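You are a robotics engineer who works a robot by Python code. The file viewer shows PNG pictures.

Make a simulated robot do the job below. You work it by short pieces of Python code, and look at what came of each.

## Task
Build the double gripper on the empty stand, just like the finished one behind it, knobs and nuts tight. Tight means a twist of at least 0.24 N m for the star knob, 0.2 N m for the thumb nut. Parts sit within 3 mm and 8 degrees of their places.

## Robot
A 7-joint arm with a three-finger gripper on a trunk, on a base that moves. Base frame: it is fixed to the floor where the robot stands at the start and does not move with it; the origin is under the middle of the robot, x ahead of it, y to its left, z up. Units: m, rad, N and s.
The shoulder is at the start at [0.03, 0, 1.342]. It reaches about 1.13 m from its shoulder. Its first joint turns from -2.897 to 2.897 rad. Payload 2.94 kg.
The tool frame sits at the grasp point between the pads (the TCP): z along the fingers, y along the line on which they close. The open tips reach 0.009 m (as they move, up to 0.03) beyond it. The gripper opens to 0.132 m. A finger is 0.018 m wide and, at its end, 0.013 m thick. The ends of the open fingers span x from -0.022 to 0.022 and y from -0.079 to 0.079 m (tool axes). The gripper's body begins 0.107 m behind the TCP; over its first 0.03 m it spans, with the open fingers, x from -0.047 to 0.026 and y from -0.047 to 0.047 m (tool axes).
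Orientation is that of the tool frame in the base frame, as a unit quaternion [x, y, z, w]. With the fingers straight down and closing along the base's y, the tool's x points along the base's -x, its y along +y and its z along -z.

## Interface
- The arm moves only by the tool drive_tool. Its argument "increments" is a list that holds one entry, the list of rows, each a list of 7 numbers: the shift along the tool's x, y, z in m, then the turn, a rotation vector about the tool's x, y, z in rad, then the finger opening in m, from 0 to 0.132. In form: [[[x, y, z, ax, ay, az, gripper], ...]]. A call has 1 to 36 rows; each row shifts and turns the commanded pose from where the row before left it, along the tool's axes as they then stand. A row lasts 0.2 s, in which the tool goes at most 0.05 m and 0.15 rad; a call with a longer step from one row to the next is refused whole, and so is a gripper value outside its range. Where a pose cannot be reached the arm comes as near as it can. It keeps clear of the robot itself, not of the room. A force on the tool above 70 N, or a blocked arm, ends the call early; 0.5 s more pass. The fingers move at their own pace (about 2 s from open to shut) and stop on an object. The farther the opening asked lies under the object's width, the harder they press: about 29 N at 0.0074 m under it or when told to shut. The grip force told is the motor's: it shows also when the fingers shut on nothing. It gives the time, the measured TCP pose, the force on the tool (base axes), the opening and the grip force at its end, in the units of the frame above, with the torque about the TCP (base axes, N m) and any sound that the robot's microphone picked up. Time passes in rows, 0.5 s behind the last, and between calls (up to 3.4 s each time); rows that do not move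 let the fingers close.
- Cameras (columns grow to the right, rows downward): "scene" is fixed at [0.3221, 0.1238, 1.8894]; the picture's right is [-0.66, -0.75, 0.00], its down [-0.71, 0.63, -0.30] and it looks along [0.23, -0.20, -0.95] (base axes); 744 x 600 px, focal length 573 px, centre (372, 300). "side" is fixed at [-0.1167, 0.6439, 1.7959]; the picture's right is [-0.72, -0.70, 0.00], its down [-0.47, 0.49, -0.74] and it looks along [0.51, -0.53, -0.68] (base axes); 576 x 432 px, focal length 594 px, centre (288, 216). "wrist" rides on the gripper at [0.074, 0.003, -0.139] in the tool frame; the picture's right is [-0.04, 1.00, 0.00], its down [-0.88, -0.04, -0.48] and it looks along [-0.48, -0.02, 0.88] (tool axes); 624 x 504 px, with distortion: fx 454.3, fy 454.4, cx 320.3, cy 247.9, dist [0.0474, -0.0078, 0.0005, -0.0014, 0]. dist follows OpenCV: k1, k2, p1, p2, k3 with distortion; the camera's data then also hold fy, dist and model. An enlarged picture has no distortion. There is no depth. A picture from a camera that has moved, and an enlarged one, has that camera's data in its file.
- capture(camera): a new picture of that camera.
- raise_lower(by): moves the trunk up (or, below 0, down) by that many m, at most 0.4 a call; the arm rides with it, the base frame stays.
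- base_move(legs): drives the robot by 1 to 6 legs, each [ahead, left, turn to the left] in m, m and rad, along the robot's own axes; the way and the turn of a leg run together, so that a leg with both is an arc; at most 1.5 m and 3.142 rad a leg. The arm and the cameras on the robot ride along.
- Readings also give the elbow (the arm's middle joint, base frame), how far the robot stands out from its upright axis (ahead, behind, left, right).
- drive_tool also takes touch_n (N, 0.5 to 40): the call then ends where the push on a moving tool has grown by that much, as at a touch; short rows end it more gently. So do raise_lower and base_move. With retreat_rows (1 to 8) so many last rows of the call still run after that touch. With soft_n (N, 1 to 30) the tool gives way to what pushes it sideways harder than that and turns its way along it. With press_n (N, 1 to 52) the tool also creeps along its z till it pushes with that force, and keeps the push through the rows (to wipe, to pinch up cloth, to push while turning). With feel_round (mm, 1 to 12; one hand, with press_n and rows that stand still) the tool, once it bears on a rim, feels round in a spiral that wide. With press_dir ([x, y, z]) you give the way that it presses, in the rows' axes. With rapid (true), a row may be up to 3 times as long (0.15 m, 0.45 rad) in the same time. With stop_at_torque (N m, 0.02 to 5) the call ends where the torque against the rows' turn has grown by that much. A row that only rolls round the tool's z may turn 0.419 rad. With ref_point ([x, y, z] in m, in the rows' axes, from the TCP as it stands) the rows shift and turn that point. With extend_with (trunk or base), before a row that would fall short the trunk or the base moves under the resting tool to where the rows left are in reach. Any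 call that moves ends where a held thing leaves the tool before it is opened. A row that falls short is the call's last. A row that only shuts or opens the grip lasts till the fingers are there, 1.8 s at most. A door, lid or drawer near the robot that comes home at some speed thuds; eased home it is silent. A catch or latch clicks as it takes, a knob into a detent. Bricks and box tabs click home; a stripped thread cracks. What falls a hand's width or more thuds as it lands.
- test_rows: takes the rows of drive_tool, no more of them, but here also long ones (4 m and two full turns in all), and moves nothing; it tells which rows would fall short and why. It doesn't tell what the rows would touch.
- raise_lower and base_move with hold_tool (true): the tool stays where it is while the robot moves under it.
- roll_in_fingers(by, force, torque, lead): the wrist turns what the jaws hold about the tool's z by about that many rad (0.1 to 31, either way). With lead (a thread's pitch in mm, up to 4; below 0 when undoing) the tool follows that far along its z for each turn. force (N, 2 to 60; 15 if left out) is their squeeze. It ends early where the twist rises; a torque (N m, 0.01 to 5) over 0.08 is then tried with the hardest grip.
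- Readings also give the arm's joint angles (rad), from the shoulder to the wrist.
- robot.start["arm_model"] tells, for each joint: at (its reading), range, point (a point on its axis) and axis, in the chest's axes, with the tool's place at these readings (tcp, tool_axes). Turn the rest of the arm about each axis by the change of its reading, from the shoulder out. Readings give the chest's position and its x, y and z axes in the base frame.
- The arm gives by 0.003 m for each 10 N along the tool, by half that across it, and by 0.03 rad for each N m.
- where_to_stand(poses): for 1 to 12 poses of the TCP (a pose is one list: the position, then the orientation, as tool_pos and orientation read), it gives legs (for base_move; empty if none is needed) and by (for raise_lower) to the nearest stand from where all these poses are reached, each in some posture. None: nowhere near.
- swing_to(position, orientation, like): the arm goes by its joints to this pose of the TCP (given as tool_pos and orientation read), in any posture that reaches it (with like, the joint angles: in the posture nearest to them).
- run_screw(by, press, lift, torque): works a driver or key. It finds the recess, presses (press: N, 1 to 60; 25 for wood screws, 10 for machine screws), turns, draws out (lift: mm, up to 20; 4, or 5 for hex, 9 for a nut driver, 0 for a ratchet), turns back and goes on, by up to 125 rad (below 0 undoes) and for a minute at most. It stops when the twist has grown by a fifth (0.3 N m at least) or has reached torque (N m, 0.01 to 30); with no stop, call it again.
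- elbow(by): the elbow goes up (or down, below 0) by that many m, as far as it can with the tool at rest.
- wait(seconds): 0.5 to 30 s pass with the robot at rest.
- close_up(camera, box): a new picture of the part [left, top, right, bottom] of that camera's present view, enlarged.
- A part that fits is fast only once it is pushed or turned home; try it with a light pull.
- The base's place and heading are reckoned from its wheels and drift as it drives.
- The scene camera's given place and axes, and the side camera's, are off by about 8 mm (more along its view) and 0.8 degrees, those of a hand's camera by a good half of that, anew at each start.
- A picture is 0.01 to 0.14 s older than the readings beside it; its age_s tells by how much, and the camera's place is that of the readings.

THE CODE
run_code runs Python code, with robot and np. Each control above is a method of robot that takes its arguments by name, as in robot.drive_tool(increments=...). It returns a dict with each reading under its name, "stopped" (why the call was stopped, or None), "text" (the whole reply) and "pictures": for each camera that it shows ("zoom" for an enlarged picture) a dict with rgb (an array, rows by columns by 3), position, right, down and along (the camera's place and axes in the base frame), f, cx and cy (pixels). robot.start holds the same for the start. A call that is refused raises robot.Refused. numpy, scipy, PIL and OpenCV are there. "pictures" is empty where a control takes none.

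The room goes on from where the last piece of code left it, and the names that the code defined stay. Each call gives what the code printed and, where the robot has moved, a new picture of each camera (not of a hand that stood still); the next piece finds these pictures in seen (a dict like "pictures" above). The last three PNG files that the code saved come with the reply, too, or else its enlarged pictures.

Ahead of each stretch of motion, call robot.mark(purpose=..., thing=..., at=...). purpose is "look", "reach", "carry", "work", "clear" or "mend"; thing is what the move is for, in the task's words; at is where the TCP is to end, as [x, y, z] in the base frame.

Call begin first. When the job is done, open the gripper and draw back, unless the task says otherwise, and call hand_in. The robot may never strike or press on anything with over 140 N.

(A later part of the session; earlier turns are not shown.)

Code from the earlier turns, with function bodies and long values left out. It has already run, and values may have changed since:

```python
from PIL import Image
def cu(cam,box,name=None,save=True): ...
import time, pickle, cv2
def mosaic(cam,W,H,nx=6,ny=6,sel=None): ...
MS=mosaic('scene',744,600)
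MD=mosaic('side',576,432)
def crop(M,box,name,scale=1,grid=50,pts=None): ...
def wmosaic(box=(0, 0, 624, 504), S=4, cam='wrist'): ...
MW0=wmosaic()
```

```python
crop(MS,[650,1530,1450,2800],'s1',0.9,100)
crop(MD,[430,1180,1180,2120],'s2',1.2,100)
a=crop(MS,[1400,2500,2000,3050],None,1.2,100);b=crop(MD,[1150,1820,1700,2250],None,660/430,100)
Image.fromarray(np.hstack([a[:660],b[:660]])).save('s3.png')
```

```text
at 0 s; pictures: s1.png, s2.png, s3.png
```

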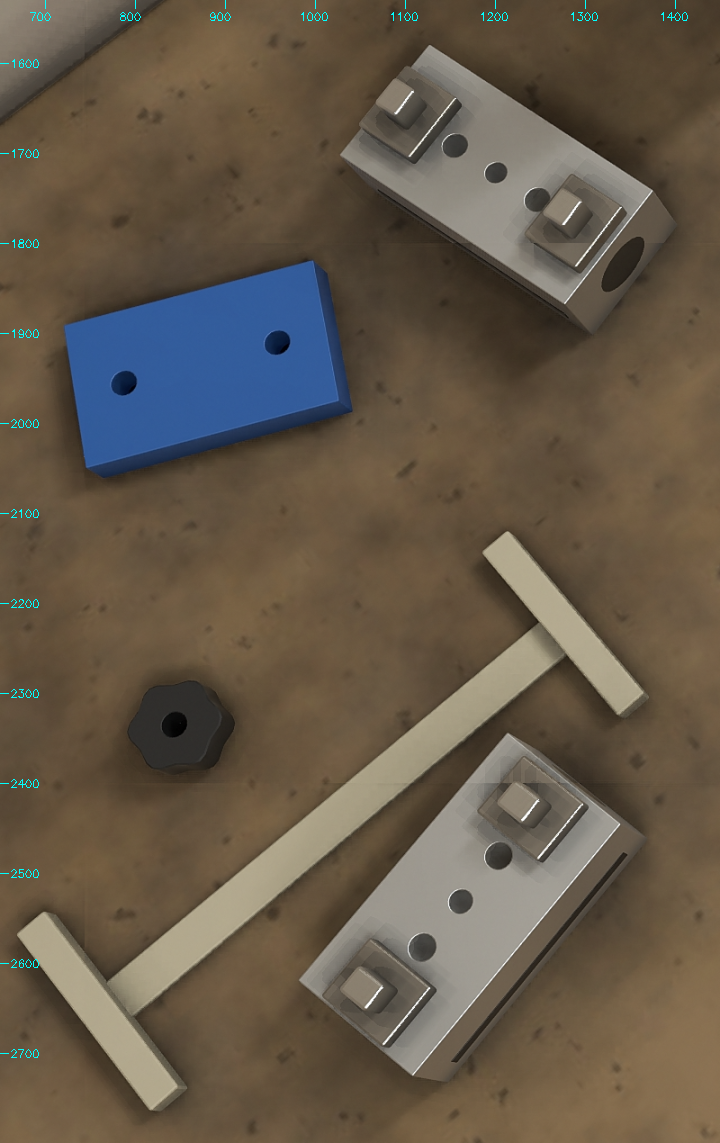

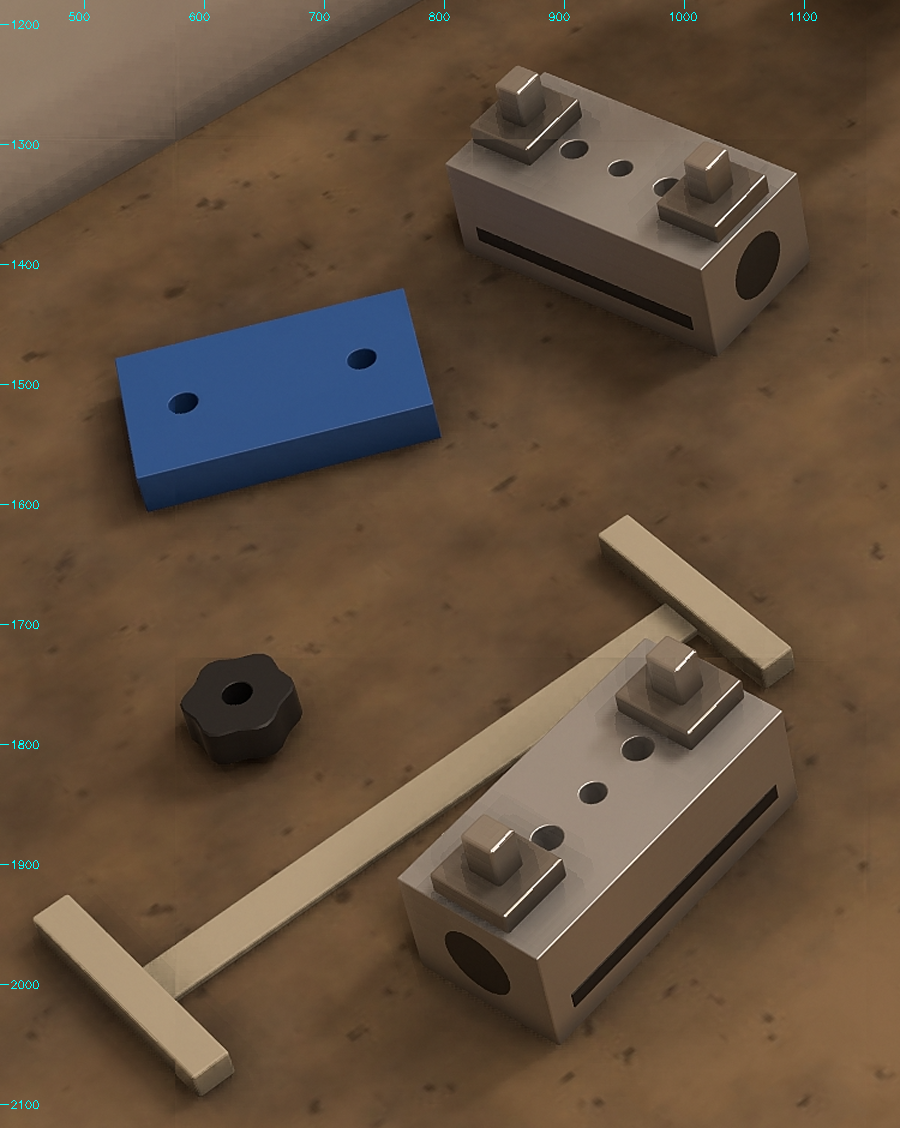

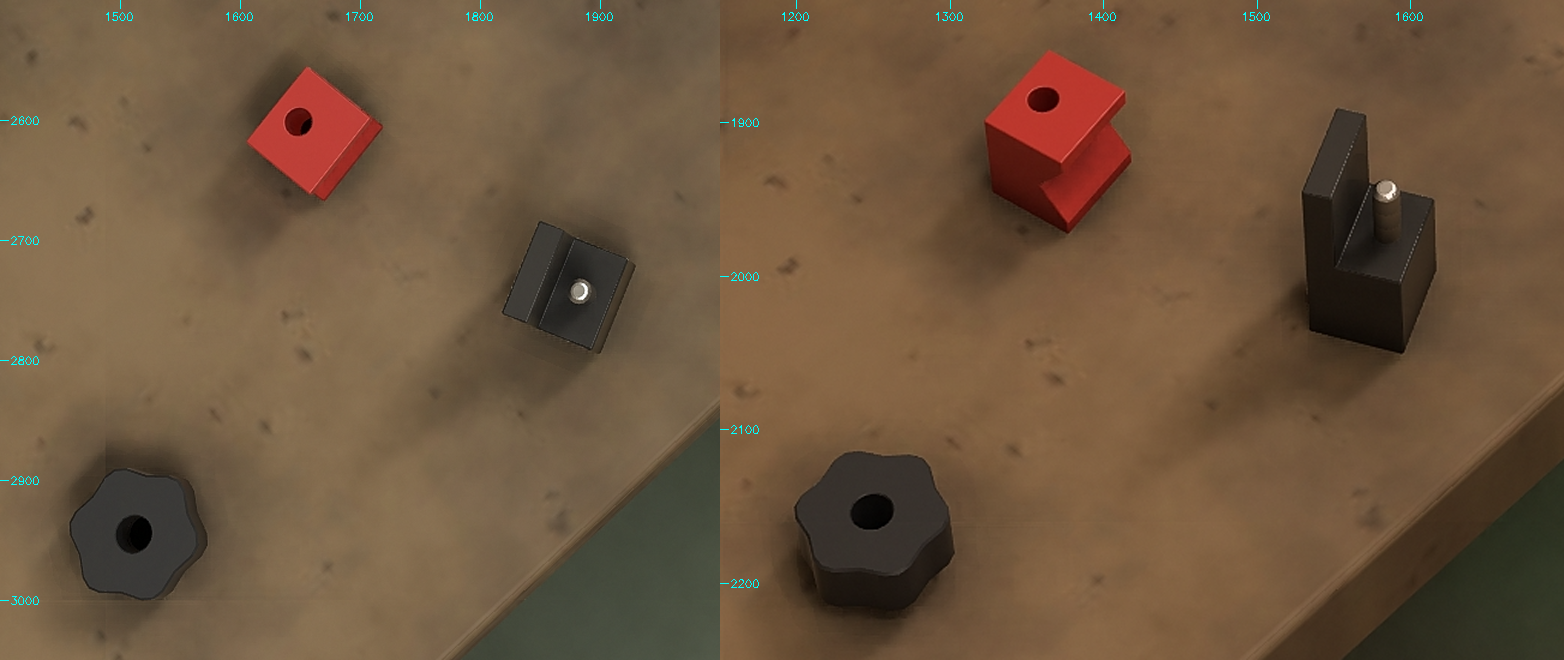

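```python
from scipy.spatial.transform import Rotation as Rot
from scipy.optimize import least_squares
from scipy import ndimage as ndi
def ell(M,c,rmin=5,rmax=18,it=2,ret=False):
    im=M['rgb'] if isinstance(M,dict) else M
    c=np.array(c,float)
    R=int(rmax*1.5+8)
    x0,y0=int(c[0])-R,int(c[1])-R
    P=ndi.gaussian_filter(im[y0:y0+2*R,x0:x0+2*R].astype(float),(0.8,0.8,0))
    th=np.linspace(0,2*np.pi,72,endpoint=False)
    for k in range(it):
        rs=np.arange(rmin,rmax,0.25)
        X=c[0]-0.5-x0+np.outer(np.cos(th),rs); Y=c[1]-0.5-y0+np.outer(np.sin(th),rs)
        V=np.stack([ndi.map_coordinates(P[...,ch],[Y,X],order=1) for ch in range(3)],-1).sum(-1)
        G=np.gradient(V,axis=1)
        r=rs[G.argmax(1)]
        pts=c+np.c_[np.cos(th)*r,np.sin(th)*r]
        keep=np.ones(len(pts),bool)
        def res(p,q):
            d=q-p[:2]; a=np.arctan2(d[:,1],d[:,0])
            return np.hypot(*d.T)-1/np.sqrt(np.abs(p[2]+p[3]*np.cos(2*a)+p[4]*np.sin(2*a)))
        s=least_squares(res,[c[0],c[1],1/np.median(r)**2,0,0],args=(pts,),loss='cauchy',f_scale=0.4,x_scale=[1,1,1e-3,1e-3,1e-3])
        c=s.x[:2]
    m=np.hypot(s.x[3],s.x[4]); a=1/np.sqrt(abs(s.x[2]-m)); b=1/np.sqrt(s.x[2]+m)
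    if ret: return c,a,b,np.mean(np.abs(s.fun)<0.7)
    return c
H={ # name: scene, side, wrist
'ph_Rb':[(2955,1670),(2382,1243.6),(1528.7,708.7)],
'ph_Rf':[(3020,1732),(2442.9,1277),(1527.5,606)],
'ph_cR':[(2884,1796),(2341.4,1320.7),(1706,646)],
'ph_cL':[(2766,1905),(2258.6,1391.4),(1908.7,632.5)],
'ph_Lb':[(2627,1971),(2151.4,1438.6),None],
'ph_Lf':[(2692,2036),(2212.9,1475.7),(2097.5,567.5)],
'nut1':[(3316,1427),(2633.6,1087.9),(975,671)],
'wp1':[(2651,1707),(2140,1264.3),(1841,891)],
'rp1':[(3041.7,1125),(2378.8,925.6),(1006,1117.5)],
'y1':[(2891.7,996.7),(2248,850.6),(1061,1313.7)],
'y2':[(2811.7,1064),(2195,888),(1183.7,1308.7)],
'b1':[(2730.8,1132.5),(2140.6,927),(1306,1303.7)],
'b2':[(2648.3,1201.7),(2084.4,966),(1430,1297.5)],
'wp2':[(2135,1301),(1688.5,1056),(1871,1471)],
'sRy':[(1987,964),(1563,796),(1851,1853.7)],
'sRb':[(1928,906),(1514.6,770),(1845,1910)],
'sLb':[(1622,1249),(1296,955.4),(2325,1837.5)],
'skR':[(1845,1037),(1457,845.4),(1990,1857.5)],
'skL':[(1714,1137),(1361.5,901.5),(2156,1853.7)],
'swb':[(2009,631),(1573,556),None],'swf':[(2152,767),(1686,613.8),None],
'srb':[(1312,1109),(1082.3,776),None],'srf':[(1455,1263),(1197,846),None],
'spL':[(787.8,1955.6),(582.5,1515.8),None],'spR':[(957.8,1910),(731.7,1478.3),None],
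'B1a':[(1154.4,1691),(907.5,1303.3),None],'B1c':[(1200,1721),(946.7,1320),None],
'B2a':[(1203.3,2480),(961.7,1803.3),None],'B2c':[(1161,2531),(923.3,1840),None],'B2b':[(1119,2582),(885.8,1877.5),None],
'k1':[(843.3,2334.4),(626.7,1756.7),None],'k2':[(1510.8,2945),(1248.4,2152.9),None],
'rp2':[(1648.3,2600.8),(1360.4,1884.5),None],
}
OBS={}; RAD={}
for n,v in H.items():
    s=''
    for cn,M,q in zip(['scene','side','w0'],[MS,MD,MW0],v):
        if q is None: continue
        small=n in('y1','y2','b1','b2','sRy','sRb','sLb')
        c,a,b,ok=ell(M,q,3,13 if small else 20,ret=True)
        OBS[(n,cn)]=c; RAD[(n,cn)]=a
        s+=f' | {cn} d={np.round(c-q,1)} a={a:.1f} b={b:.1f} ok={ok:.2f}'
    print(n,s)
```

```text
ph_Rb  | scene d=[0.7 0.5] a=12.8 b=11.6 ok=1.00 | side d=[0.5 0.3] a=10.5 b=6.7 ok=0.99 | w0 d=[0.3 0.7] a=15.1 b=13.6 ok=1.00
ph_Rf  | scene d=[0.4 0.3] a=13.0 b=11.7 ok=1.00 | side d=[-0.   0.1] a=10.5 b=6.8 ok=1.00 | w0 d=[0.7 0.6] a=15.6 b=14.4 ok=1.00
ph_cR  | scene d=[0.8 0.4] a=13.7 b=12.5 ok=1.00 | side d=[0.3 0.4] a=11.1 b=7.3 ok=1.00 | w0 d=[1.2 1.1] a=16.6 b=14.4 ok=1.00
ph_cL  | scene d=[0.9 0.1] a=13.7 b=12.9 ok=1.00 | side d=[0.4 0.3] a=11.3 b=7.7 ok=0.99 | w0 d=[0.3 1.2] a=17.1 b=14.2 ok=1.00
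ph_Lb  | scene d=[0.3 0.4] a=13.1 b=12.4 ok=1.00 | side d=[-0.1  0.1] a=10.9 b=7.6 ok=0.99
ph_Lf  | scene d=[-0.   0.9] a=13.2 b=12.7 ok=1.00 | side d=[0.2 0.6] a=11.2 b=7.7 ok=1.00 | w0 d=[0.7 1. ] a=17.4 b=13.6 ok=0.99
nut1  | scene d=[0.4 0.1] a=10.7 b=9.2 ok=0.99 | side d=[0.4 0.7] a=8.2 b=4.7 ok=0.97 | w0 d=[-0.1  1. ] a=13.1 b=11.7 ok=0.99
wp1  | scene d=[-0.2  0.4] a=10.6 b=9.8 ok=1.00 | side d=[0.5 0.1] a=8.6 b=5.6 ok=1.00 | w0 d=[0.2 1.5] a=12.3 b=10.1 ok=1.00
rp1  | scene d=[0.5 0.5] a=10.1 b=8.7 ok=1.00 | side d=[0.6 0.2] a=7.5 b=4.5 ok=1.00 | w0 d=[1.1 0.8] a=11.0 b=8.9 ok=1.00
y1  | scene d=[-0.1  0.6] a=8.7 b=7.6 ok=1.00 | side d=[0.5 0.1] a=6.6 b=3.6 ok=0.99 | w0 d=[0.6 1.8] a=9.2 b=6.9 ok=1.00
y2  | scene d=[0.2 0.5] a=8.8 b=7.6 ok=0.97 | side d=[0.5 0.4] a=6.5 b=3.7 ok=1.00 | w0 d=[0.2 1.2] a=9.2 b=7.1 ok=1.00
b1  | scene d=[0.3 0.2] a=8.9 b=7.6 ok=1.00 | side d=[0.2 0. ] a=6.8 b=4.0 ok=1.00 | w0 d=[0.9 0.4] a=9.3 b=7.1 ok=0.99
b2  | scene d=[0.9 0.1] a=8.9 b=7.9 ok=1.00 | side d=[0.4 0.9] a=7.0 b=4.0 ok=1.00 | w0 d=[0.5 0.6] a=9.4 b=7.0 ok=1.00
wp2  | scene d=[0.9 1.2] a=10.1 b=9.1 ok=1.00 | side d=[0.8 0.3] a=7.9 b=4.9 ok=1.00 | w0 d=[0.3 1. ] a=9.8 b=7.0 ok=1.00
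sRy  | scene d=[0.4 1.3] a=9.3 b=7.7 ok=0.99 | side d=[0.4 1.4] a=6.9 b=3.7 ok=0.97 | w0 d=[0.7 0.6] a=9.0 b=5.4 ok=1.00
sRb  | scene d=[0.3 0.8] a=9.2 b=7.7 ok=1.00 | side d=[0.7 0.4] a=6.7 b=3.6 ok=0.97 | w0 d=[-0.3  1.6] a=8.6 b=5.1 ok=1.00
sLb  | scene d=[-0.2  0.7] a=9.7 b=8.3 ok=1.00 | side d=[0.  0.6] a=7.1 b=4.2 ok=0.99 | w0 d=[0.  0.8] a=9.4 b=5.2 ok=0.97
skR  | scene d=[ 0.4 -0.7] a=13.7 b=11.6 ok=0.75 | side d=[ 1.1 -1. ] a=9.8 b=3.8 ok=0.58 | w0 d=[-0.   1.9] a=13.2 b=7.4 ok=0.67
skL  | scene d=[0.9 0.4] a=13.7 b=11.9 ok=0.78 | side d=[ 1.  -1.1] a=9.7 b=3.6 ok=0.71 | w0 d=[0.2 0.2] a=13.3 b=7.4 ok=0.65
swb  | scene d=[0.3 0.7] a=11.0 b=9.2 ok=1.00 | side d=[0.3 0.5] a=7.7 b=4.2 ok=1.00
swf  | scene d=[0.3 0.5] a=11.1 b=9.5 ok=1.00 | side d=[0.5 0. ] a=7.9 b=4.3 ok=1.00
srb  | scene d=[0.1 1.1] a=12.1 b=10.2 ok=1.00 | side d=[0.2 1. ] a=8.7 b=4.8 ok=0.99
srf  | scene d=[0.5 0.9] a=12.1 b=10.6 ok=0.99 | side d=[-0.2  0.5] a=9.0 b=5.2 ok=1.00
spL  | scene d=[0.2 0.1] a=14.8 b=12.8 ok=1.00 | side d=[0.4 0.3] a=12.6 b=8.2 ok=0.99
spR  | scene d=[0.4 0.8] a=14.7 b=12.8 ok=1.00 | side d=[-0.1  0.9] a=12.4 b=8.1 ok=1.00
B1a  | scene d=[1.5 1.1] a=14.3 b=12.6 ok=1.00 | side d=[1.4 1.5] a=11.6 b=7.4 ok=0.99
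B1c  | scene d=[1.5 1.1] a=12.6 b=10.9 ok=1.00 | side d=[0.9 0.6] a=10.3 b=6.4 ok=1.00
B2a  | scene d=[1.  1.2] a=15.6 b=14.4 ok=1.00 | side d=[0.2 0.8] a=13.8 b=9.8 ok=1.00
B2c  | scene d=[1.3 0.8] a=14.0 b=12.6 ok=1.00 | side d=[1.3 1. ] a=11.9 b=8.8 ok=1.00
B2b  | scene d=[0.6 0.8] a=16.1 b=14.6 ok=1.00 | side d=[1.7 0.5] a=13.1 b=10.0 ok=0.71
k1  | scene d=[0.6 0.8] a=15.0 b=13.1 ok=1.00 | side d=[1.2 1.5] a=13.3 b=8.8 ok=0.97
k2  | scene d=[0.9 0.1] a=16.2 b=14.7 ok=0.99 | side d=[0.9 0.7] a=14.3 b=11.4 ok=1.00
rp2  | scene d=[0.5 0.8] a=11.9 b=11.2 ok=1.00 | side d=[0.3 0.5] a=10.3 b=8.0 ok=1.00
at 0 s; pictures: none, as the robot has not moved
```

```python
np.set_printoptions(precision=4,suppress=True,linewidth=160)
def camR(p):
    R=np.array([p['right'],p['down'],p['along']]).T
    u,s,vt=np.linalg.svd(R); return u@vt
CAMS={} # name -> dict(R,t,f,cx,cy,group)
def addcam(name,p,group): CAMS[name]=dict(R=camR(p),t=np.array(p['position'],float),f=p['f'],cx=p['cx'],cy=p['cy'],g=group)
addcam('scene',MS,'scene');addcam('side',MD,'side');addcam('w0',MW0,'wrist')
COR={'scene':np.zeros(6),'side':np.zeros(6),'wrist':np.zeros(6)}
WCOR={}
def pose(c,cor=None,wc=None):
    d=(cor or COR)[c['g']]
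    R=c['R']@Rot.from_rotvec(d[3:]).as_matrix(); t=c['t']+c['R']@d[:3]
    if wc is not None:
        R=Rot.from_rotvec(wc[3:]).as_matrix()@R; t=t+wc[:3]
    return R,t
def getc(c):
    if isinstance(c,str): return CAMS[c],WCOR.get(c)
    if 'R' in c: return c,None
    g='scene' if abs(c['position'][2]-1.8894)<1e-3 and abs(c['position'][0]-0.3221)<1e-3 else 'side' if abs(c['position'][1]-0.6439)<1e-3 else 'wrist'
    return dict(R=camR(c),t=np.array(c['position'],float),f=c['f'],cx=c['cx'],cy=c['cy'],g=g),None
def proj(c,X):
    c,wc=getc(c); R,t=pose(c,None,wc); q=(np.asarray(X)-t)@R
    return np.stack([c['f']*q[...,0]/q[...,2]+c['cx'],c['f']*q[...,1]/q[...,2]+c['cy']],-1)
def ray(c,uv):
    c,wc=getc(c); R,t=pose(c,None,wc); d=R@np.array([(uv[0]-c['cx'])/c['f'],(uv[1]-c['cy'])/c['f'],1]); return t,d/np.linalg.norm(d)
def onz(c,uv,z):
    t,d=ray(c,uv); return t+d*(z-t[2])/d[2]
def tri(*pairs):
    A=np.zeros((3,3));b=np.zeros(3)
    for c,uv in pairs:
        t,d=ray(c,uv); P=np.eye(3)-np.outer(d,d); A+=P;b+=P@t
    X=np.linalg.solve(A,b)
    return X
LEVEL=[['ph_Rb','ph_Rf','ph_cR','ph_cL','ph_Lb','ph_Lf'],['wp1','wp2','rp1','rp2'],['k1','k2'],['y1','y2','b1','b2'],['B1a','B1c','B2a','B2c'],['spL','spR'],['sRy','sRb','sLb']]
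BAD={'skR','skL','B2b'}
PT={}
def BA(verbose=True,wsig=(0.0003,0.001)):
    names=sorted({n for n,c in OBS if n not in BAD and sum(1 for (m,_) in OBS if m==n)>=2})
    idx={n:i for i,n in enumerate(names)}
    X0=np.array([tri(*[(c,uv) for (m,c),uv in OBS.items() if m==n]) for n in names])
    wn=[c for c in CAMS if CAMS[c]['g']=='wrist' and any(k[1]==c for k in OBS)]
    bycam={c:[(n,uv) for (n,cc),uv in OBS.items() if cc==c and n in idx] for c in CAMS}
    bycam={c:(np.array([idx[n] for n,_ in v]),np.array([uv for _,uv in v])) for c,v in bycam.items() if v}
    n0=18+6*len(wn)
    def res(p,split=False):
        cor={'scene':p[:6],'side':p[6:12],'wrist':p[12:18]}; X=p[n0:].reshape(-1,3); out=[];D={}
        for cn,(ii,uv) in bycam.items():
            c=CAMS[cn]; wc=p[18+6*wn.index(cn):24+6*wn.index(cn)] if cn in wn else None
            R,t=pose(c,cor,wc); q=(X[ii]-t)@R
            e=np.c_[c['f']*q[:,0]/q[:,2]+c['cx'],c['f']*q[:,1]/q[:,2]+c['cy']]-uv
            D[cn]=e; out.append(e.ravel()/(0.3 if cn not in wn else 0.5))
        sg=np.array([.005,.005,.008,.009,.009,.009])
        out+= [p[:6]/sg,p[6:12]/sg,p[12:18]/(sg*0.55)]
        out.append((p[18:n0].reshape(-1,6)/np.array([wsig[0]]*3+[wsig[1]]*3)).ravel())
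        for g in LEVEL:
            z=X[[idx[n] for n in g if n in idx],2]; out.append((z-z.mean())/0.0002)
        for fn in EXTRA: out.append(np.atleast_1d(fn(lambda n:X[idx[n]])).ravel())
        if split: return D
        return np.concatenate(out)
    p0=np.r_[COR['scene'],COR['side'],COR['wrist'],np.concatenate([WCOR.get(c,np.zeros(6)) for c in wn]),X0.ravel()]
    s=least_squares(res,p0,x_scale=1e-3,loss='soft_l1',f_scale=2.5)
    p=s.x
    COR.update(scene=p[:6],side=p[6:12],wrist=p[12:18])
    for i,c in enumerate(wn): WCOR[c]=p[18+6*i:24+6*i]
    for n in names: PT[n]=p[n0:].reshape(-1,3)[idx[n]]
    if verbose:
        for k in COR: print(k,COR[k])
        for c in wn: print(c,'extra',WCOR[c]*1000)
        for cn,e in res(p,True).items(): print(cn,'n',len(e),'rms',np.sqrt((e**2).mean()).round(2),'max',np.abs(e).max().round(2),names[bycam[cn][0][np.abs(e).max(1).argmax()]])
        C=np.linalg.inv(s.jac.T@s.jac); i=n0+3*idx['ph_cL']; print('sigma of a point mm',np.sqrt(np.diag(C)[i:i+3])*1000)
EXTRA=[]
BA()
for n in PT: 
    r=[RAD[(n,c)]*2*np.dot(PT[n]-pose(CAMS[c])[1],pose(CAMS[c])[0][:,2])/CAMS[c]['f']*1000 for c in ['scene','side'] if (n,c) in RAD]
    print(n,PT[n],'dia',np.round(r,1))
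```

```text
scene [ 0.0064 -0.0018 -0.0105  0.0109  0.0035 -0.0086]
side [-0.0037  0.0006  0.0039  0.0003  0.0024 -0.0034]
wrist [ 0.0008 -0.0003  0.0018  0.0045 -0.0119 -0.0053]
w0 extra [ 0.0011  0.0097 -0.0092 -0.3992  0.1907  0.0079]
scene n 30 rms 0.03 max 0.13 sRy
side n 30 rms 0.04 max 0.19 sRy
w0 n 16 rms 0.08 max 0.29 nut1
sigma of a point mm [2.9564 2.5205 4.8446]
B1a [0.8337 0.1284 0.839 ] dia [9.4 9.2]
B1c [0.8155 0.1233 0.839 ] dia [8.3 8.1]
B2a [0.6153 0.2664 0.839 ] dia [9.5 9.4]
B2c [0.6113 0.2849 0.8391] dia [8.5 8.1]
b1 [ 0.6448 -0.4043  0.8389] dia [6.2 6. ]
b2 [ 0.6439 -0.3645  0.8389] dia [6.2 6.1]
k1 [0.7324 0.328  0.8181] dia [9.5 9.4]
k2 [0.4497 0.2806 0.8181] dia [9.7 9.2]
nut1 [ 0.4371 -0.4901  0.815 ] dia [7.4 7.1]
ph_Lb [ 0.4514 -0.1779  0.8131] dia [8.6 8.5]
ph_Lf [ 0.4215 -0.1787  0.8131] dia [8.6 8.6]
ph_Rb [ 0.4555 -0.3335  0.8131] dia [8.6 8.7]
ph_Rf [ 0.4255 -0.3343  0.8131] dia [8.7 8.6]
ph_cL [ 0.4377 -0.2281  0.8131] dia [9.  8.9]
ph_cR [ 0.4392 -0.284   0.8131] dia [9.1 9. ]
rp1 [ 0.5793 -0.4961  0.825 ] dia [7.1 6.8]
rp2 [0.5006 0.1875 0.8251] dia [7.3 7. ]
sLb [ 0.827  -0.0729  0.9053] dia [6.2 5.9]
sRb [ 0.8604 -0.2279  0.9053] dia [6.1 5.8]
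sRy [ 0.8305 -0.2285  0.9053] dia [6.2 6. ]
spL [0.8492 0.2726 0.8151] dia [9.7 9.6]
spR [0.8255 0.222  0.8151] dia [9.6 9.5]
srb [ 0.8746 -0.014   0.9993] dia [7.1 6.8]
srf [ 0.8068 -0.0155  0.9993] dia [7.  6.8]
swb [ 0.8806 -0.2853  0.9793] dia [7.  6.7]
swf [ 0.8129 -0.2868  0.9792] dia [6.9 6.7]
wp1 [ 0.5112 -0.2427  0.825 ] dia [7.1 7. ]
wp2 [ 0.7362 -0.2101  0.8251] dia [7.  6.8]
y1 [ 0.6465 -0.4842  0.8389] dia [6.1 6.1]
y2 [ 0.6457 -0.4443  0.8389] dia [6.1 5.9]
at 0 s; pictures: none, as the robot has not moved
```

```python
def T2(s,d,n='',pr=True):
    X=tri(('scene',s),('side',d)); e=np.abs(proj('scene',X)-s).max()
    if pr: print(n,X,'err %.1f'%e)
    return X
def S(x,y,off,sc): return np.array([x+0.5,y+0.5])/sc+np.array(off)
G={}
# stand
G['stR']=T2(S(441,465,(1650,1400),1.1),S(511,265,(1350,1100),1.6),'stand stud R top')
G['stL']=T2(S(288,594,(1650,1400),1.1),S(343,384,(1350,1100),1.6),'stand stud L top')
T2(S(447,511,(1650,1400),1.1),S(513,406,(1350,1100),1.6),'stud R foot')
T2(S(301,636,(1650,1400),1.1),S(349,526,(1350,1100),1.6),'stud L foot')
T2(S(620,573,(1650,1400),1.1),S(722,523,(1350,1100),1.6),'bolt')
T2(S(317,838,(1650,1400),1.1),S(378,787,(1350,1100),1.6),'bolt')
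# plate
o1=(2350,1350);o2=(1950,1020)
for n,a,b in [('cRb',(752,131),(733,153)),('cRf',(877,246),(894,237)),('cLb',(54,768),(42,731)),('cLf',(178,898),(209,837)),('studR',(796,182),(785,103)),('studL',(197,732),(209,582)),('dRb',(722,191),(710,184)),('dRf',(806,269),(817,240)),('dLb',(144,719),(142,658)),('dLf',(227,805),(253,727))]:
    G['pl_'+n]=T2(S(*a,o1,1),S(*b,o2,1.4),n)
T2(S(176,903,o1,1),S(207,871,o2,1.4),'plate bottom')
# spacer
o1=(650,1530);o2=(430,1180)
for n,a,b in [('sp1',(65,324),(116,357)),('sp2',(314,261),(403,289)),('sp3',(339,401),(433,404)),('sp4',(86,467),(137,477)),('spb',(352,411),(440,437)),
 ('B1_1',(341,155),(446,163)),('B1_2',(430,46),(545,72)),('B1_3',(653,190),(796,173)),('B1_4',(565,304),(701,270)),('B1_b',(593,336),(716,354)),
 ('B1_pegA',(395,97),(518,77)),('B1_pegB',(563,205),(707,155)),
 ('B2_1',(300,980),(398,878)),('B2_3',(620,824),(781,712)),('B2_4',(413,1076),(538,960)),('B2_pegA',(518,801),(671,649)),('B2_pegB',(361,987),(488,829)),
 ('B2_padA',(584,805),(742,679)),('B2_padA2',(539,860),(690,728)),('B2_padA3',(478,810),(616,692)),
 ('H1',(482,551),(598,537)),('H2',(507,531),(627,515)),('H3',(17,935),(34,919)),('H4',(177,1085),(223,1050))]:
    G[n]=T2(S(*a,o1,.9),S(*b,o2,1.2),n)
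```

```text
stand stud R top [ 0.5919 -0.0541  0.895 ] err 0.6
stand stud L top [0.5909 0.0018 0.8949] err 0.1
stud R foot [ 0.5925 -0.0545  0.8486] err 0.3
stud L foot [0.5913 0.0014 0.8485] err 0.4
bolt [ 0.553  -0.0868  0.8135] err 0.2
bolt [0.5502 0.0328 0.8138] err 0.2
cRb [ 0.4715 -0.4206  0.8131] err 0.1
cRf [ 0.4139 -0.4223  0.813 ] err 0.2
cLb [ 0.4629 -0.09    0.8124] err 0.0
cLf [ 0.4053 -0.0913  0.8133] err 0.4
studR [ 0.4419 -0.3917  0.8668] err 0.2
studL [ 0.435  -0.1203  0.8671] err 0.2
dRb [ 0.4611 -0.3914  0.8245] err 0.1
dRf [ 0.4229 -0.3921  0.8251] err 0.8
dLb [ 0.4542 -0.1202  0.8247] err 0.0
dLf [ 0.4161 -0.121   0.8251] err 0.2
plate bottom [ 0.4057 -0.0926  0.7986] err 0.2
sp1 [0.8819 0.2763 0.8151] err 0.3
sp2 [0.8427 0.1941 0.8147] err 0.6
sp3 [0.7924 0.2177 0.8151] err 0.0
sp4 [0.8315 0.3003 0.8154] err 0.0
spb [0.793  0.2177 0.7995] err 0.2
B1_1 [0.8577 0.1619 0.8394] err 0.4
B1_2 [0.8713 0.1127 0.8395] err 0.2
B1_3 [0.773  0.0844 0.8387] err 0.4
B1_4 [0.7587 0.134  0.8389] err 0.2
B1_b [0.7579 0.1343 0.8014] err 1.4
B1_pegA [0.8509 0.1336 0.8634] err 0.2
B1_pegB [0.7794 0.1124 0.8612] err 0.5
B2_1 [0.6254 0.3405 0.839 ] err 0.5
B2_3 [0.597  0.2292 0.8385] err 0.2
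B2_4 [0.5751 0.33   0.839 ] err 0.1
B2_pegA [0.6187 0.2477 0.8638] err 0.4
B2_pegB [0.6033 0.3216 0.8633] err 0.3
B2_padA [0.6076 0.2336 0.848 ] err 0.2
B2_padA2 [0.6023 0.2557 0.8497] err 0.7
B2_padA3 [0.6298 0.2616 0.8476] err 0.3
H1 [0.7161 0.2117 0.8071] err 0.4
H2 [0.7157 0.2006 0.8087] err 0.1
H3 [0.7104 0.4114 0.8089] err 0.4
H4 [0.633  0.3985 0.8092] err 2.2
at 0 s; pictures: none, as the robot has not moved
```

```python
def pair(X,name,half=0.04,sz=480,cams=('scene','side'),Ms=None,gamma=1,pts=None,grid=20):
    ims=[]
    for c in cams:
        M=(Ms or {'scene':MS,'side':MD,'w0':MW0})[c]
        u=proj(M if c not in CAMS else c,X); cc=getc(M if c not in CAMS else c)[0]
        h=int(half*cc['f']/np.linalg.norm(np.array(X)-cc['t']))
        b=[int(u[0])-h,int(u[1])-h,int(u[0])+h,int(u[1])+h]
        im=crop(M,b,None,sz/(2*h),grid*2 if h>70 else grid,pts=None if pts is None else proj(M if c not in CAMS else c,np.array(pts)))
        if gamma!=1: im=(255*(im/255.)**gamma).astype(np.uint8)
        o=np.zeros((sz,sz,3),np.uint8); o[:min(sz,im.shape[0]),:min(sz,im.shape[1])]=im[:sz,:sz]
        ims.append(o); print(name,c,'off',b[:2],'sc',round(sz/(2*h),4))
    out=np.hstack(ims)
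    if name: Image.fromarray(out).save(name+'.png')
    return out
Xa=T2(S(378,130,(2350,650),1.2),S(358,125,(1830,640),1.6),'steel A pin')
Xb=T2(S(148,356,(2350,650),1.2),S(157,286,(1830,640),1.6),'steel B pin')
Xc=T2(S(180,143,(1650,1400),1.1),S(156,127,(1350,1100),1.6),'black A pin')
Xd=T2(S(579,291,(1400,2500),1.2),S(666,188,(1150,1820),660/430),'black B pin')
pair(Xa-[0,0,.03],'s1',0.045,500,('scene','side','w0'));pair(Xb-[0,0,.03],'s2',0.045,500,('scene','side','w0'))
a=pair(Xc-[0,0,.02],'',0.035,500,gamma=0.6);b=pair(Xd-[0,0,.02],'',0.035,500,gamma=0.6)
Image.fromarray(np.vstack([a,b])).save('s3.png')
```

```text
steel A pin [ 0.7611 -0.4793  0.8599] err 0.4
steel B pin [ 0.7488 -0.3767  0.86  ] err 1.1
black A pin [ 0.7364 -0.0699  0.8407] err 0.0
black B pin [0.4198 0.1594 0.8411] err 0.1
s1 scene off [2536, 689] sc 2.1008
s1 side off [1956, 678] sc 2.6882
s1 w0 off [991, 1435] sc 2.1008
s2 scene off [2344, 869] sc 2.0161
s2 side off [1827, 776] sc 2.5773
s2 w0 off [1275, 1400] sc 2.0661
 scene off [1717, 1450] sc 2.4272
 side off [1366, 1132] sc 2.9762
 scene off [1776, 2634] sc 2.2321
 side off [1483, 1877] sc 2.451
at 0 s; pictures: s1.png, s2.png, s3.png
```

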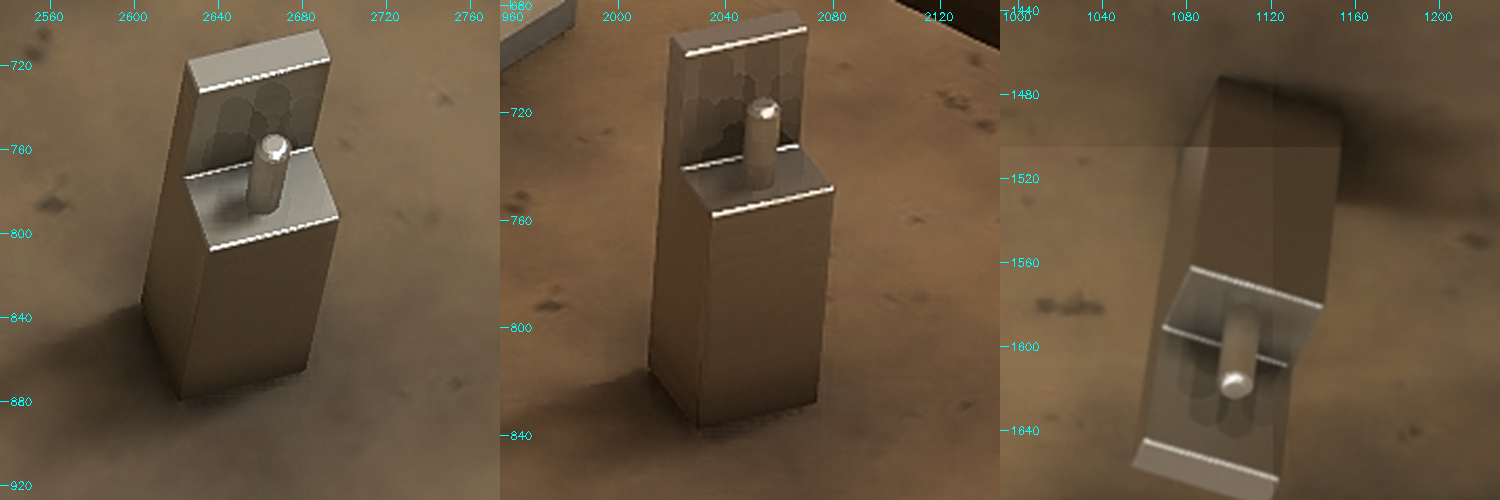

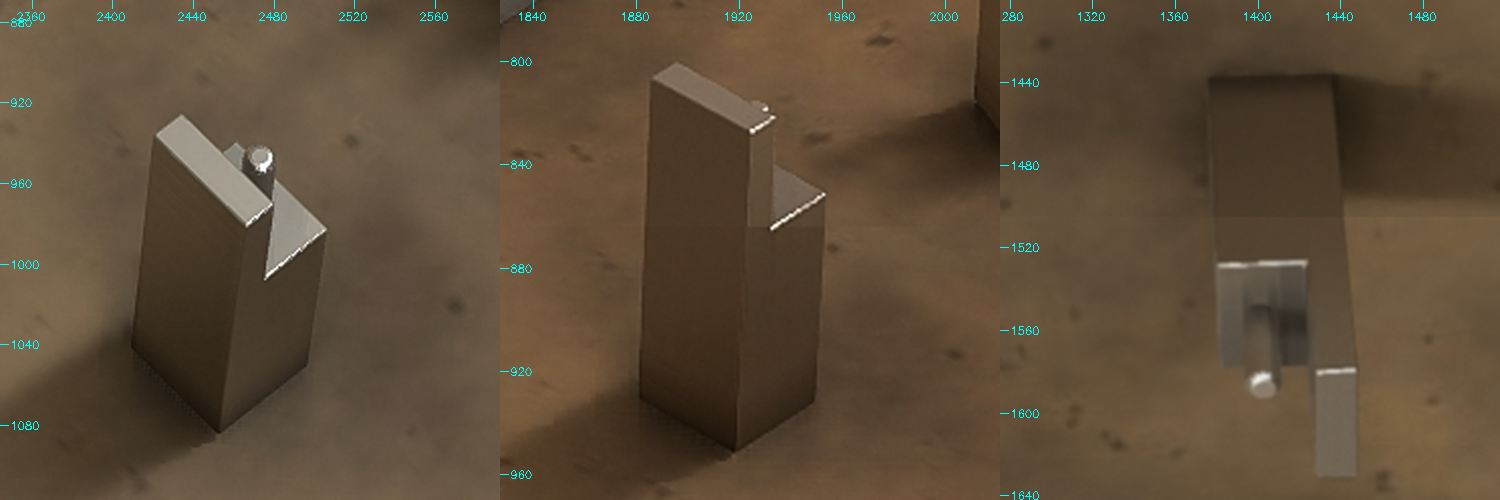

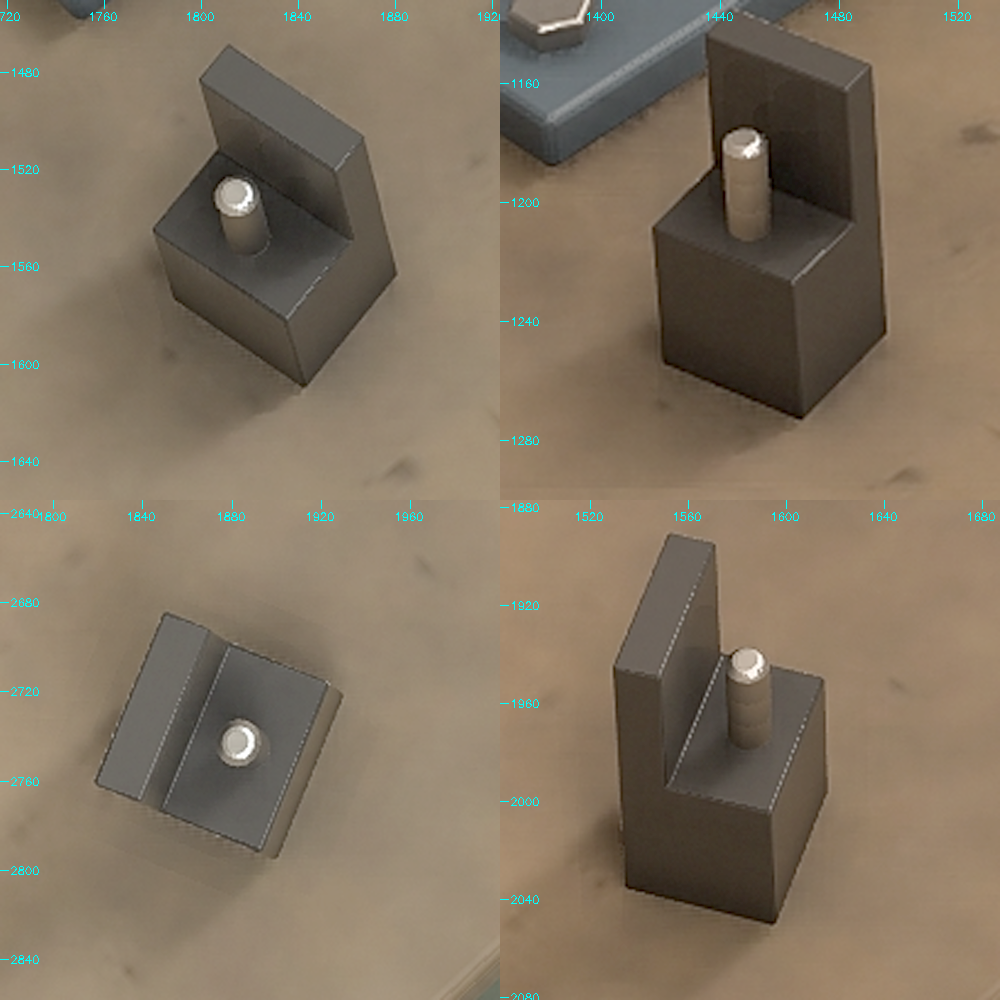

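```python
def multi(o1,s1,o2,s2,L,dy=0):
    out={}
    for n,a,b in L:
        out[n]=T2(S(a[0],a[1]-dy,o1,s1),S(b[0]-500,b[1]-dy,o2,s2),n)
    return out
FA=multi((2536,689),2.1008,(1956,678),2.6882,[('backL',(186,61),(672,36)),('backR',(319,29),(794,11)),('wallL',(199,91),(685,54)),('wallR',(329,58),(807,28)),('frontL',(210,248),(712,215)),('frontR',(339,216),(833,187)),('botL',(179,399),(698,428)),('botR',(306,369),(817,402)),('pin',(273,146),(763,106))])
FB=multi((2344,869),2.0161,(1827,776),2.5773,[('back1',(155,136),(652,79)),('back2',(246,225),(750,132)),('wall1',(181,114),(676,63)),('wall2',(272,204),(774,116)),('front2',(326,229),(825,194)),('bot',(218,433),(734,452)),('bot1',(132,348),(640,398)),('bot3',(307,364),(815,400))])
FC=multi((1717,1450),2.4272,(1366,1132),2.9762,[('back2',(364,136),(871,65)),('wall1',(200,78),(707,36)),('wall2',(335,169),(847,90)),('front1',(153,229),(653,229)),('front2',(287,318),(793,282)),('bot',(305,386),(802,418)),('bot1',(175,298),(665,362)),('bot3',(397,273),(887,332)),('pin',(233,193),(742,136))])
FD=multi((1776,2634),2.2321,(1483,1877),2.451,[('back1',(164,612),(669,534)),('back2',(96,784),(614,666)),('front1',(328,683),(823,679)),('front2',(259,852),(771,812)),('bot',(275,857),(776,923)),('pin',(237,741),(747,659))],500)
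ims=[pair(PT[n]-[0,0,.01],'',0.028,400) for n in ['wp1','wp2','rp1','rp2']]
Image.fromarray(np.vstack([np.hstack(ims[:2]),np.hstack(ims[2:])])).save('s1.png')
ims=[pair(X,'',0.028,400,gamma=0.7) for X in [PT['b2']-[0,0,.015],PT['sLb']-[0,0,.015],PT['nut1']-[0,0,.006],PT['k2']-[0,0,.008]]]
Image.fromarray(np.vstack([np.hstack(ims[:2]),np.hstack(ims[2:])])).save('s2.png')
```

```text
backL [ 0.7788 -0.4748  0.8688] err 0.3
backR [ 0.7689 -0.4961  0.8686] err 0.2
wallL [ 0.7733 -0.4722  0.8688] err 0.4
wallR [ 0.7636 -0.4933  0.8688] err 0.2
frontL [ 0.76   -0.4662  0.8445] err 0.4
frontR [ 0.7498 -0.4868  0.8452] err 0.1
botL [ 0.7598 -0.4662  0.7992] err 0.2
botR [ 0.7497 -0.4872  0.7993] err 0.1
pin [ 0.7607 -0.4789  0.8607] err 0.0
back1 [ 0.7605 -0.3614  0.8685] err 0.2
back2 [ 0.7375 -0.3614  0.8687] err 0.3
wall1 [ 0.7606 -0.3675  0.8688] err 0.1
wall2 [ 0.7373 -0.3673  0.8691] err 0.0
front2 [ 0.7375 -0.3825  0.8448] err 0.1
bot [ 0.7374 -0.3612  0.7995] err 0.1
bot1 [ 0.7603 -0.3612  0.7995] err 0.2
bot3 [ 0.7372 -0.3827  0.7996] err 0.0
back2 [ 0.7286 -0.0871  0.8487] err 0.2
wall1 [ 0.75   -0.0759  0.8481] err 0.4
wall2 [ 0.7273 -0.0812  0.8486] err 0.3
front1 [ 0.7465 -0.0611  0.8241] err 0.1
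front2 [ 0.7237 -0.0666  0.8249] err 0.2
bot [ 0.7234 -0.0663  0.8   ] err 0.0
bot1 [ 0.7459 -0.0609  0.7998] err 0.2
bot3 [ 0.7283 -0.0871  0.7997] err 0.0
pin [ 0.7363 -0.0697  0.8419] err 0.1
back1 [0.4385 0.1559 0.8485] err 0.1
back2 [0.4273 0.1766 0.8494] err 0.3
front1 [0.4195 0.1459 0.8246] err 0.1
front2 [0.4084 0.1668 0.8255] err 0.3
bot [0.4086 0.1666 0.8   ] err 0.6
pin [0.4201 0.1594 0.8413] err 0.0
 scene off [2564, 1634] sc 2.4096
 side off [2070, 1214] sc 2.9412
 scene off [2056, 1235] sc 2.5
 side off [1625, 1010] sc 3.125
 scene off [2960, 1064] sc 2.6667
 side off [2316, 883] sc 3.3333
 scene off [1565, 2516] sc 2.2727
 side off [1282, 1823] sc 2.5
 scene off [2564, 1143] sc 2.5316
 side off [2020, 931] sc 3.2258
 scene off [1545, 1187] sc 2.381
 side off [1232, 919] sc 3.0303
 scene off [3234, 1357] sc 2.5974
 side off [2569, 1037] sc 3.2258
 scene off [1429, 2857] sc 2.2989
 side off [1168, 2084] sc 2.4096
at 0 s; pictures: s1.png, s2.png
```

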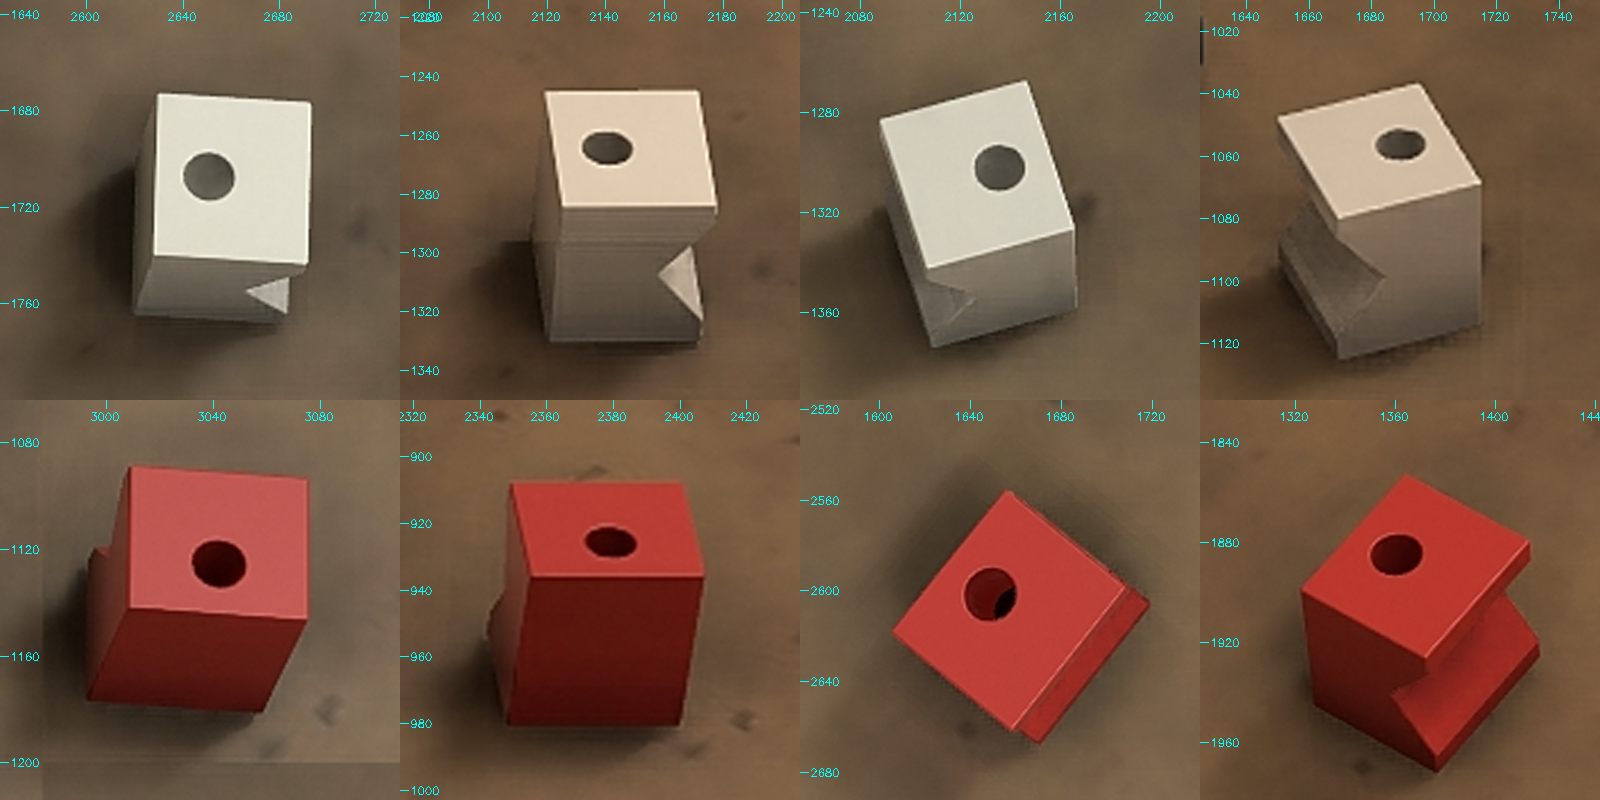

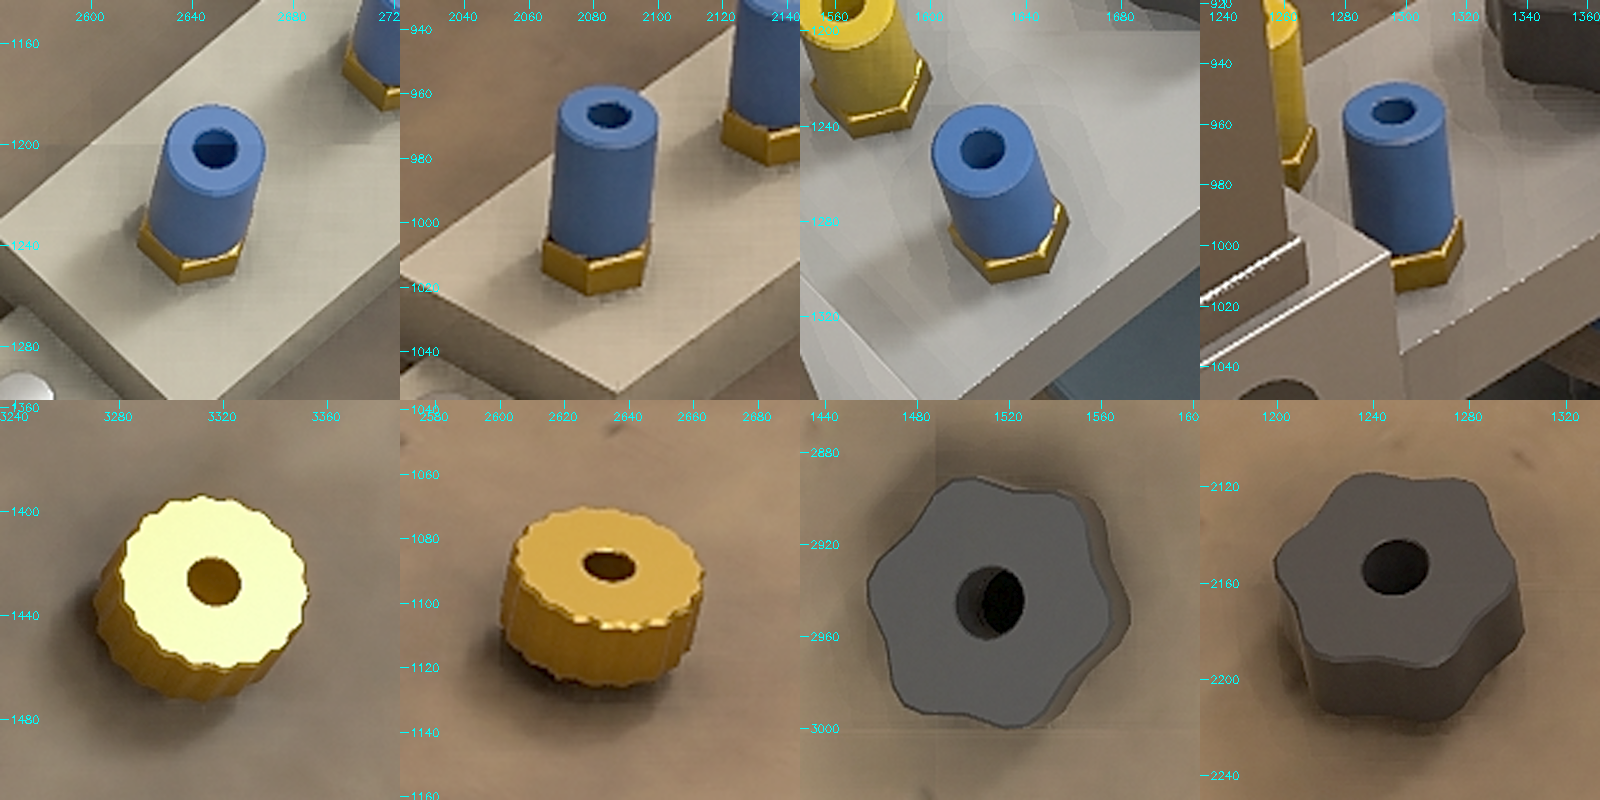

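```python
def corners(off,sc,tile,pts,z):
    return np.array([onz('scene',S(x-tile[0],y-tile[1],off,sc),z) for x,y in pts])
PADS={}
for n,off,sc,tile,pts in [('wp1',(2564,1634),2.4096,(0,0),[(158,93),(311,101),(307,263),(154,254)]),('wp2',(2056,1235),2.5,(800,0),[(880,120),(1026,80),(1075,228),(927,267)]),('rp1',(2960,1064),2.6667,(0,400),[(130,466),(308,478),(307,619),(129,607)]),('rp2',(1565,2516),2.2727,(800,400),[(1007,490),(1127,587),(1013,729),(892,632)])]:
    c=corners(off,sc,tile,pts,PT[n][2]); cen=c.mean(0); e=np.roll(c,-1,0)-c
    d=cen-PT[n]
    ang=np.arctan2(e[:,1],e[:,0]); a4=np.angle(np.exp(4j*ang).sum())/4
    a0=np.arctan2(d[1],d[0]); yaw=a4+np.round((a0-a4)/(np.pi/2))*np.pi/2
    PADS[n]=yaw
    print(n,'sides',np.linalg.norm(e,axis=1),'cen-hole',np.linalg.norm(d),'dir',np.degrees(a0),'V faces',np.degrees(yaw))
# fitting
z=PT['b2'][2]
print('fit dia',np.linalg.norm(onz('scene',S(167,152,(2564,1143),2.5316),z)-onz('scene',S(265,150,(2564,1143),2.5316),z)))
T2(S(183,283,(2564,1143),2.5316),S(588-400,295,(2020,931),3.2258),'hex bottom rack')
T2(S(184,263,(2564,1143),2.5316),S(589-400,266,(2020,931),3.2258),'hex top rack')
T2(S(345,792,(2350,650),1.2),S(411,659,(1830,640),1.6),'rack corner top')
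T2(S(253,703,(2350,650),1.2),S(300,600,(1830,640),1.6),'rack corner top')
T2(S(992-800,283,(1545,1187),2.381),S(1405-1200,292,(1232,919),3.0303),'hex bottom sample')
T2(S(990-800,262,(1545,1187),2.381),S(1404-1200,264,(1232,919),3.0303),'hex top sample')
print('knob tops',tri(('scene',OBS[('skR','scene')]),('side',OBS[('skR','side')])),tri(('scene',OBS[('skL','scene')]),('side',OBS[('skL','side')])))
o1=(1200,500);o2=(980,480)
for n,a,b in [('body R top corner',(933,455),(903,380)),('body R top c2',(1048,365),(1008,315)),('body R bottom',(935,518),(905,477)),('body R top back',(727,258),(686,264)),('body L top',(280,970),(283,755)),('body L top2',(408,868),(414,681)),('body L back',(77,748),(64,613)),('nut R top',(885,284),(846,248)),('spacer bot',(548,793),(524,726)),('spacer bot2',(750,632),(722,604)),('jaw top',(305,937),(308,716)),('finger top',(257,825),(286,520)),('finger top2',(319,775),(345,485)),('blk top',(956,314),(927,208))]:
    T2(S(*a,o1,1),S(*b,o2,1.3),n)
c,a,b,ok=ell(MS,(1872,845),3,16,ret=True); OBS[('nut2','scene')]=c; PT['nut2']=onz('scene',c,PT['nut1'][2]); print('nut2',PT['nut2'],ok)
z=PT['k2'][2]
kc=corners((1429,2857),2.2989,(800,400),[(962,477),(1080,497),(1112,618),(1022,728),(903,706),(867,593)],z)-PT['k2'];print('knob lobes r',np.hypot(kc[:,0],kc[:,1]),np.degrees(np.arctan2(kc[:,1],kc[:,0])))
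kc=corners((1429,2857),2.2989,(800,400),[(1020,491),(1098,560),(962,716)],z)-PT['k2'];print('knob valleys r',np.hypot(kc[:,0],kc[:,1]))
kc=corners((3234,1357),2.5974,(0,400),[(202,495),(310,592),(118,572)],PT['nut1'][2])-PT['nut1'];print('nut r',np.hypot(kc[:,0],kc[:,1]))
# wall / table edges
for q in [(30,2140),(2500,300),(1000,1390)]: print('table back',onz('scene',q,0.7997))
for q in [(3450,1487),(2580,2300)]: print('table front',onz('scene',q,0.7997))
crop(MS,[3350,200,4464,1650],'s1',0.7,100)
```

```text
wp1 sides [0.0212 0.0238 0.021  0.0236] cen-hole 0.0032798624685471743 dir -134.23339730094708 V faces -134.4939716737338
wp2 sides [0.0211 0.0236 0.0212 0.0234] cen-hole 0.0031765861399671784 dir 65.63536687423371 V faces 65.74586345647681
rp1 sides [0.0236 0.021  0.0234 0.0211] cen-hole 0.003161248566804902 dir -44.4125573950332 V faces -45.44901321333533
rp2 sides [0.0211 0.0235 0.0211 0.0236] cen-hole 0.00339432825339272 dir -167.01781454019934 V faces -168.46381540422718
fit dia 0.013371514998783172
hex bottom rack [ 0.6396 -0.3582  0.8136] err 0.7
hex top rack [ 0.6403 -0.3585  0.8181] err 0.3
rack corner top [ 0.6231 -0.3438  0.8144] err 0.4
rack corner top [ 0.6622 -0.3432  0.8137] err 0.5
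hex bottom sample [ 0.8216 -0.0666  0.8811] err 2.9
hex top sample [ 0.8225 -0.0676  0.8849] err 2.7
knob tops [ 0.8434 -0.1779  0.8997] [ 0.842 -0.122  0.9  ]
body R top corner [ 0.7954 -0.2622  0.9184] err 0.7
body R top c2 [ 0.7953 -0.3121  0.9205] err 0.3
body R bottom [ 0.7954 -0.2623  0.8793] err 0.2
body R top back [ 0.8971 -0.259   0.919 ] err 0.5
body L top [0.7884 0.0094 0.9192] err 0.7
body L top2 [ 0.7899 -0.0425  0.9177] err 3.0
body L back [0.8917 0.0116 0.9188] err 0.1
nut R top [ 0.8449 -0.2847  0.9372] err 0.2
spacer bot [ 0.8146 -0.1056  0.8503] err 0.8
spacer bot2 [ 0.8169 -0.1963  0.8499] err 0.1
jaw top [ 0.7885 -0.002   0.9275] err 0.6
finger top [ 0.7919 -0.0044  0.9968] err 0.4
finger top2 [ 0.7929 -0.0277  0.9968] err 0.2
blk top [ 0.8011 -0.2787  0.975 ] err 0.9
nut2 [ 0.9431 -0.2606  0.815 ] 1.0
knob lobes r [0.0161 0.017  0.0161 0.0163 0.0164 0.016 ] [ -24.5417  -81.1563 -138.0757  157.5132   99.8553   44.911 ]
knob valleys r [0.0141 0.0147 0.0142]
nut r [0.0126 0.0128 0.0127]
table back [0.9658 0.4949 0.7997]
table back [ 0.9829 -0.6094  0.7997]
table back [0.9804 0.1043 0.7997]
table front [ 0.3926 -0.5172  0.7997]
table front [ 0.3832 -0.0952  0.7997]
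at 0 s; pictures: s1.png
```

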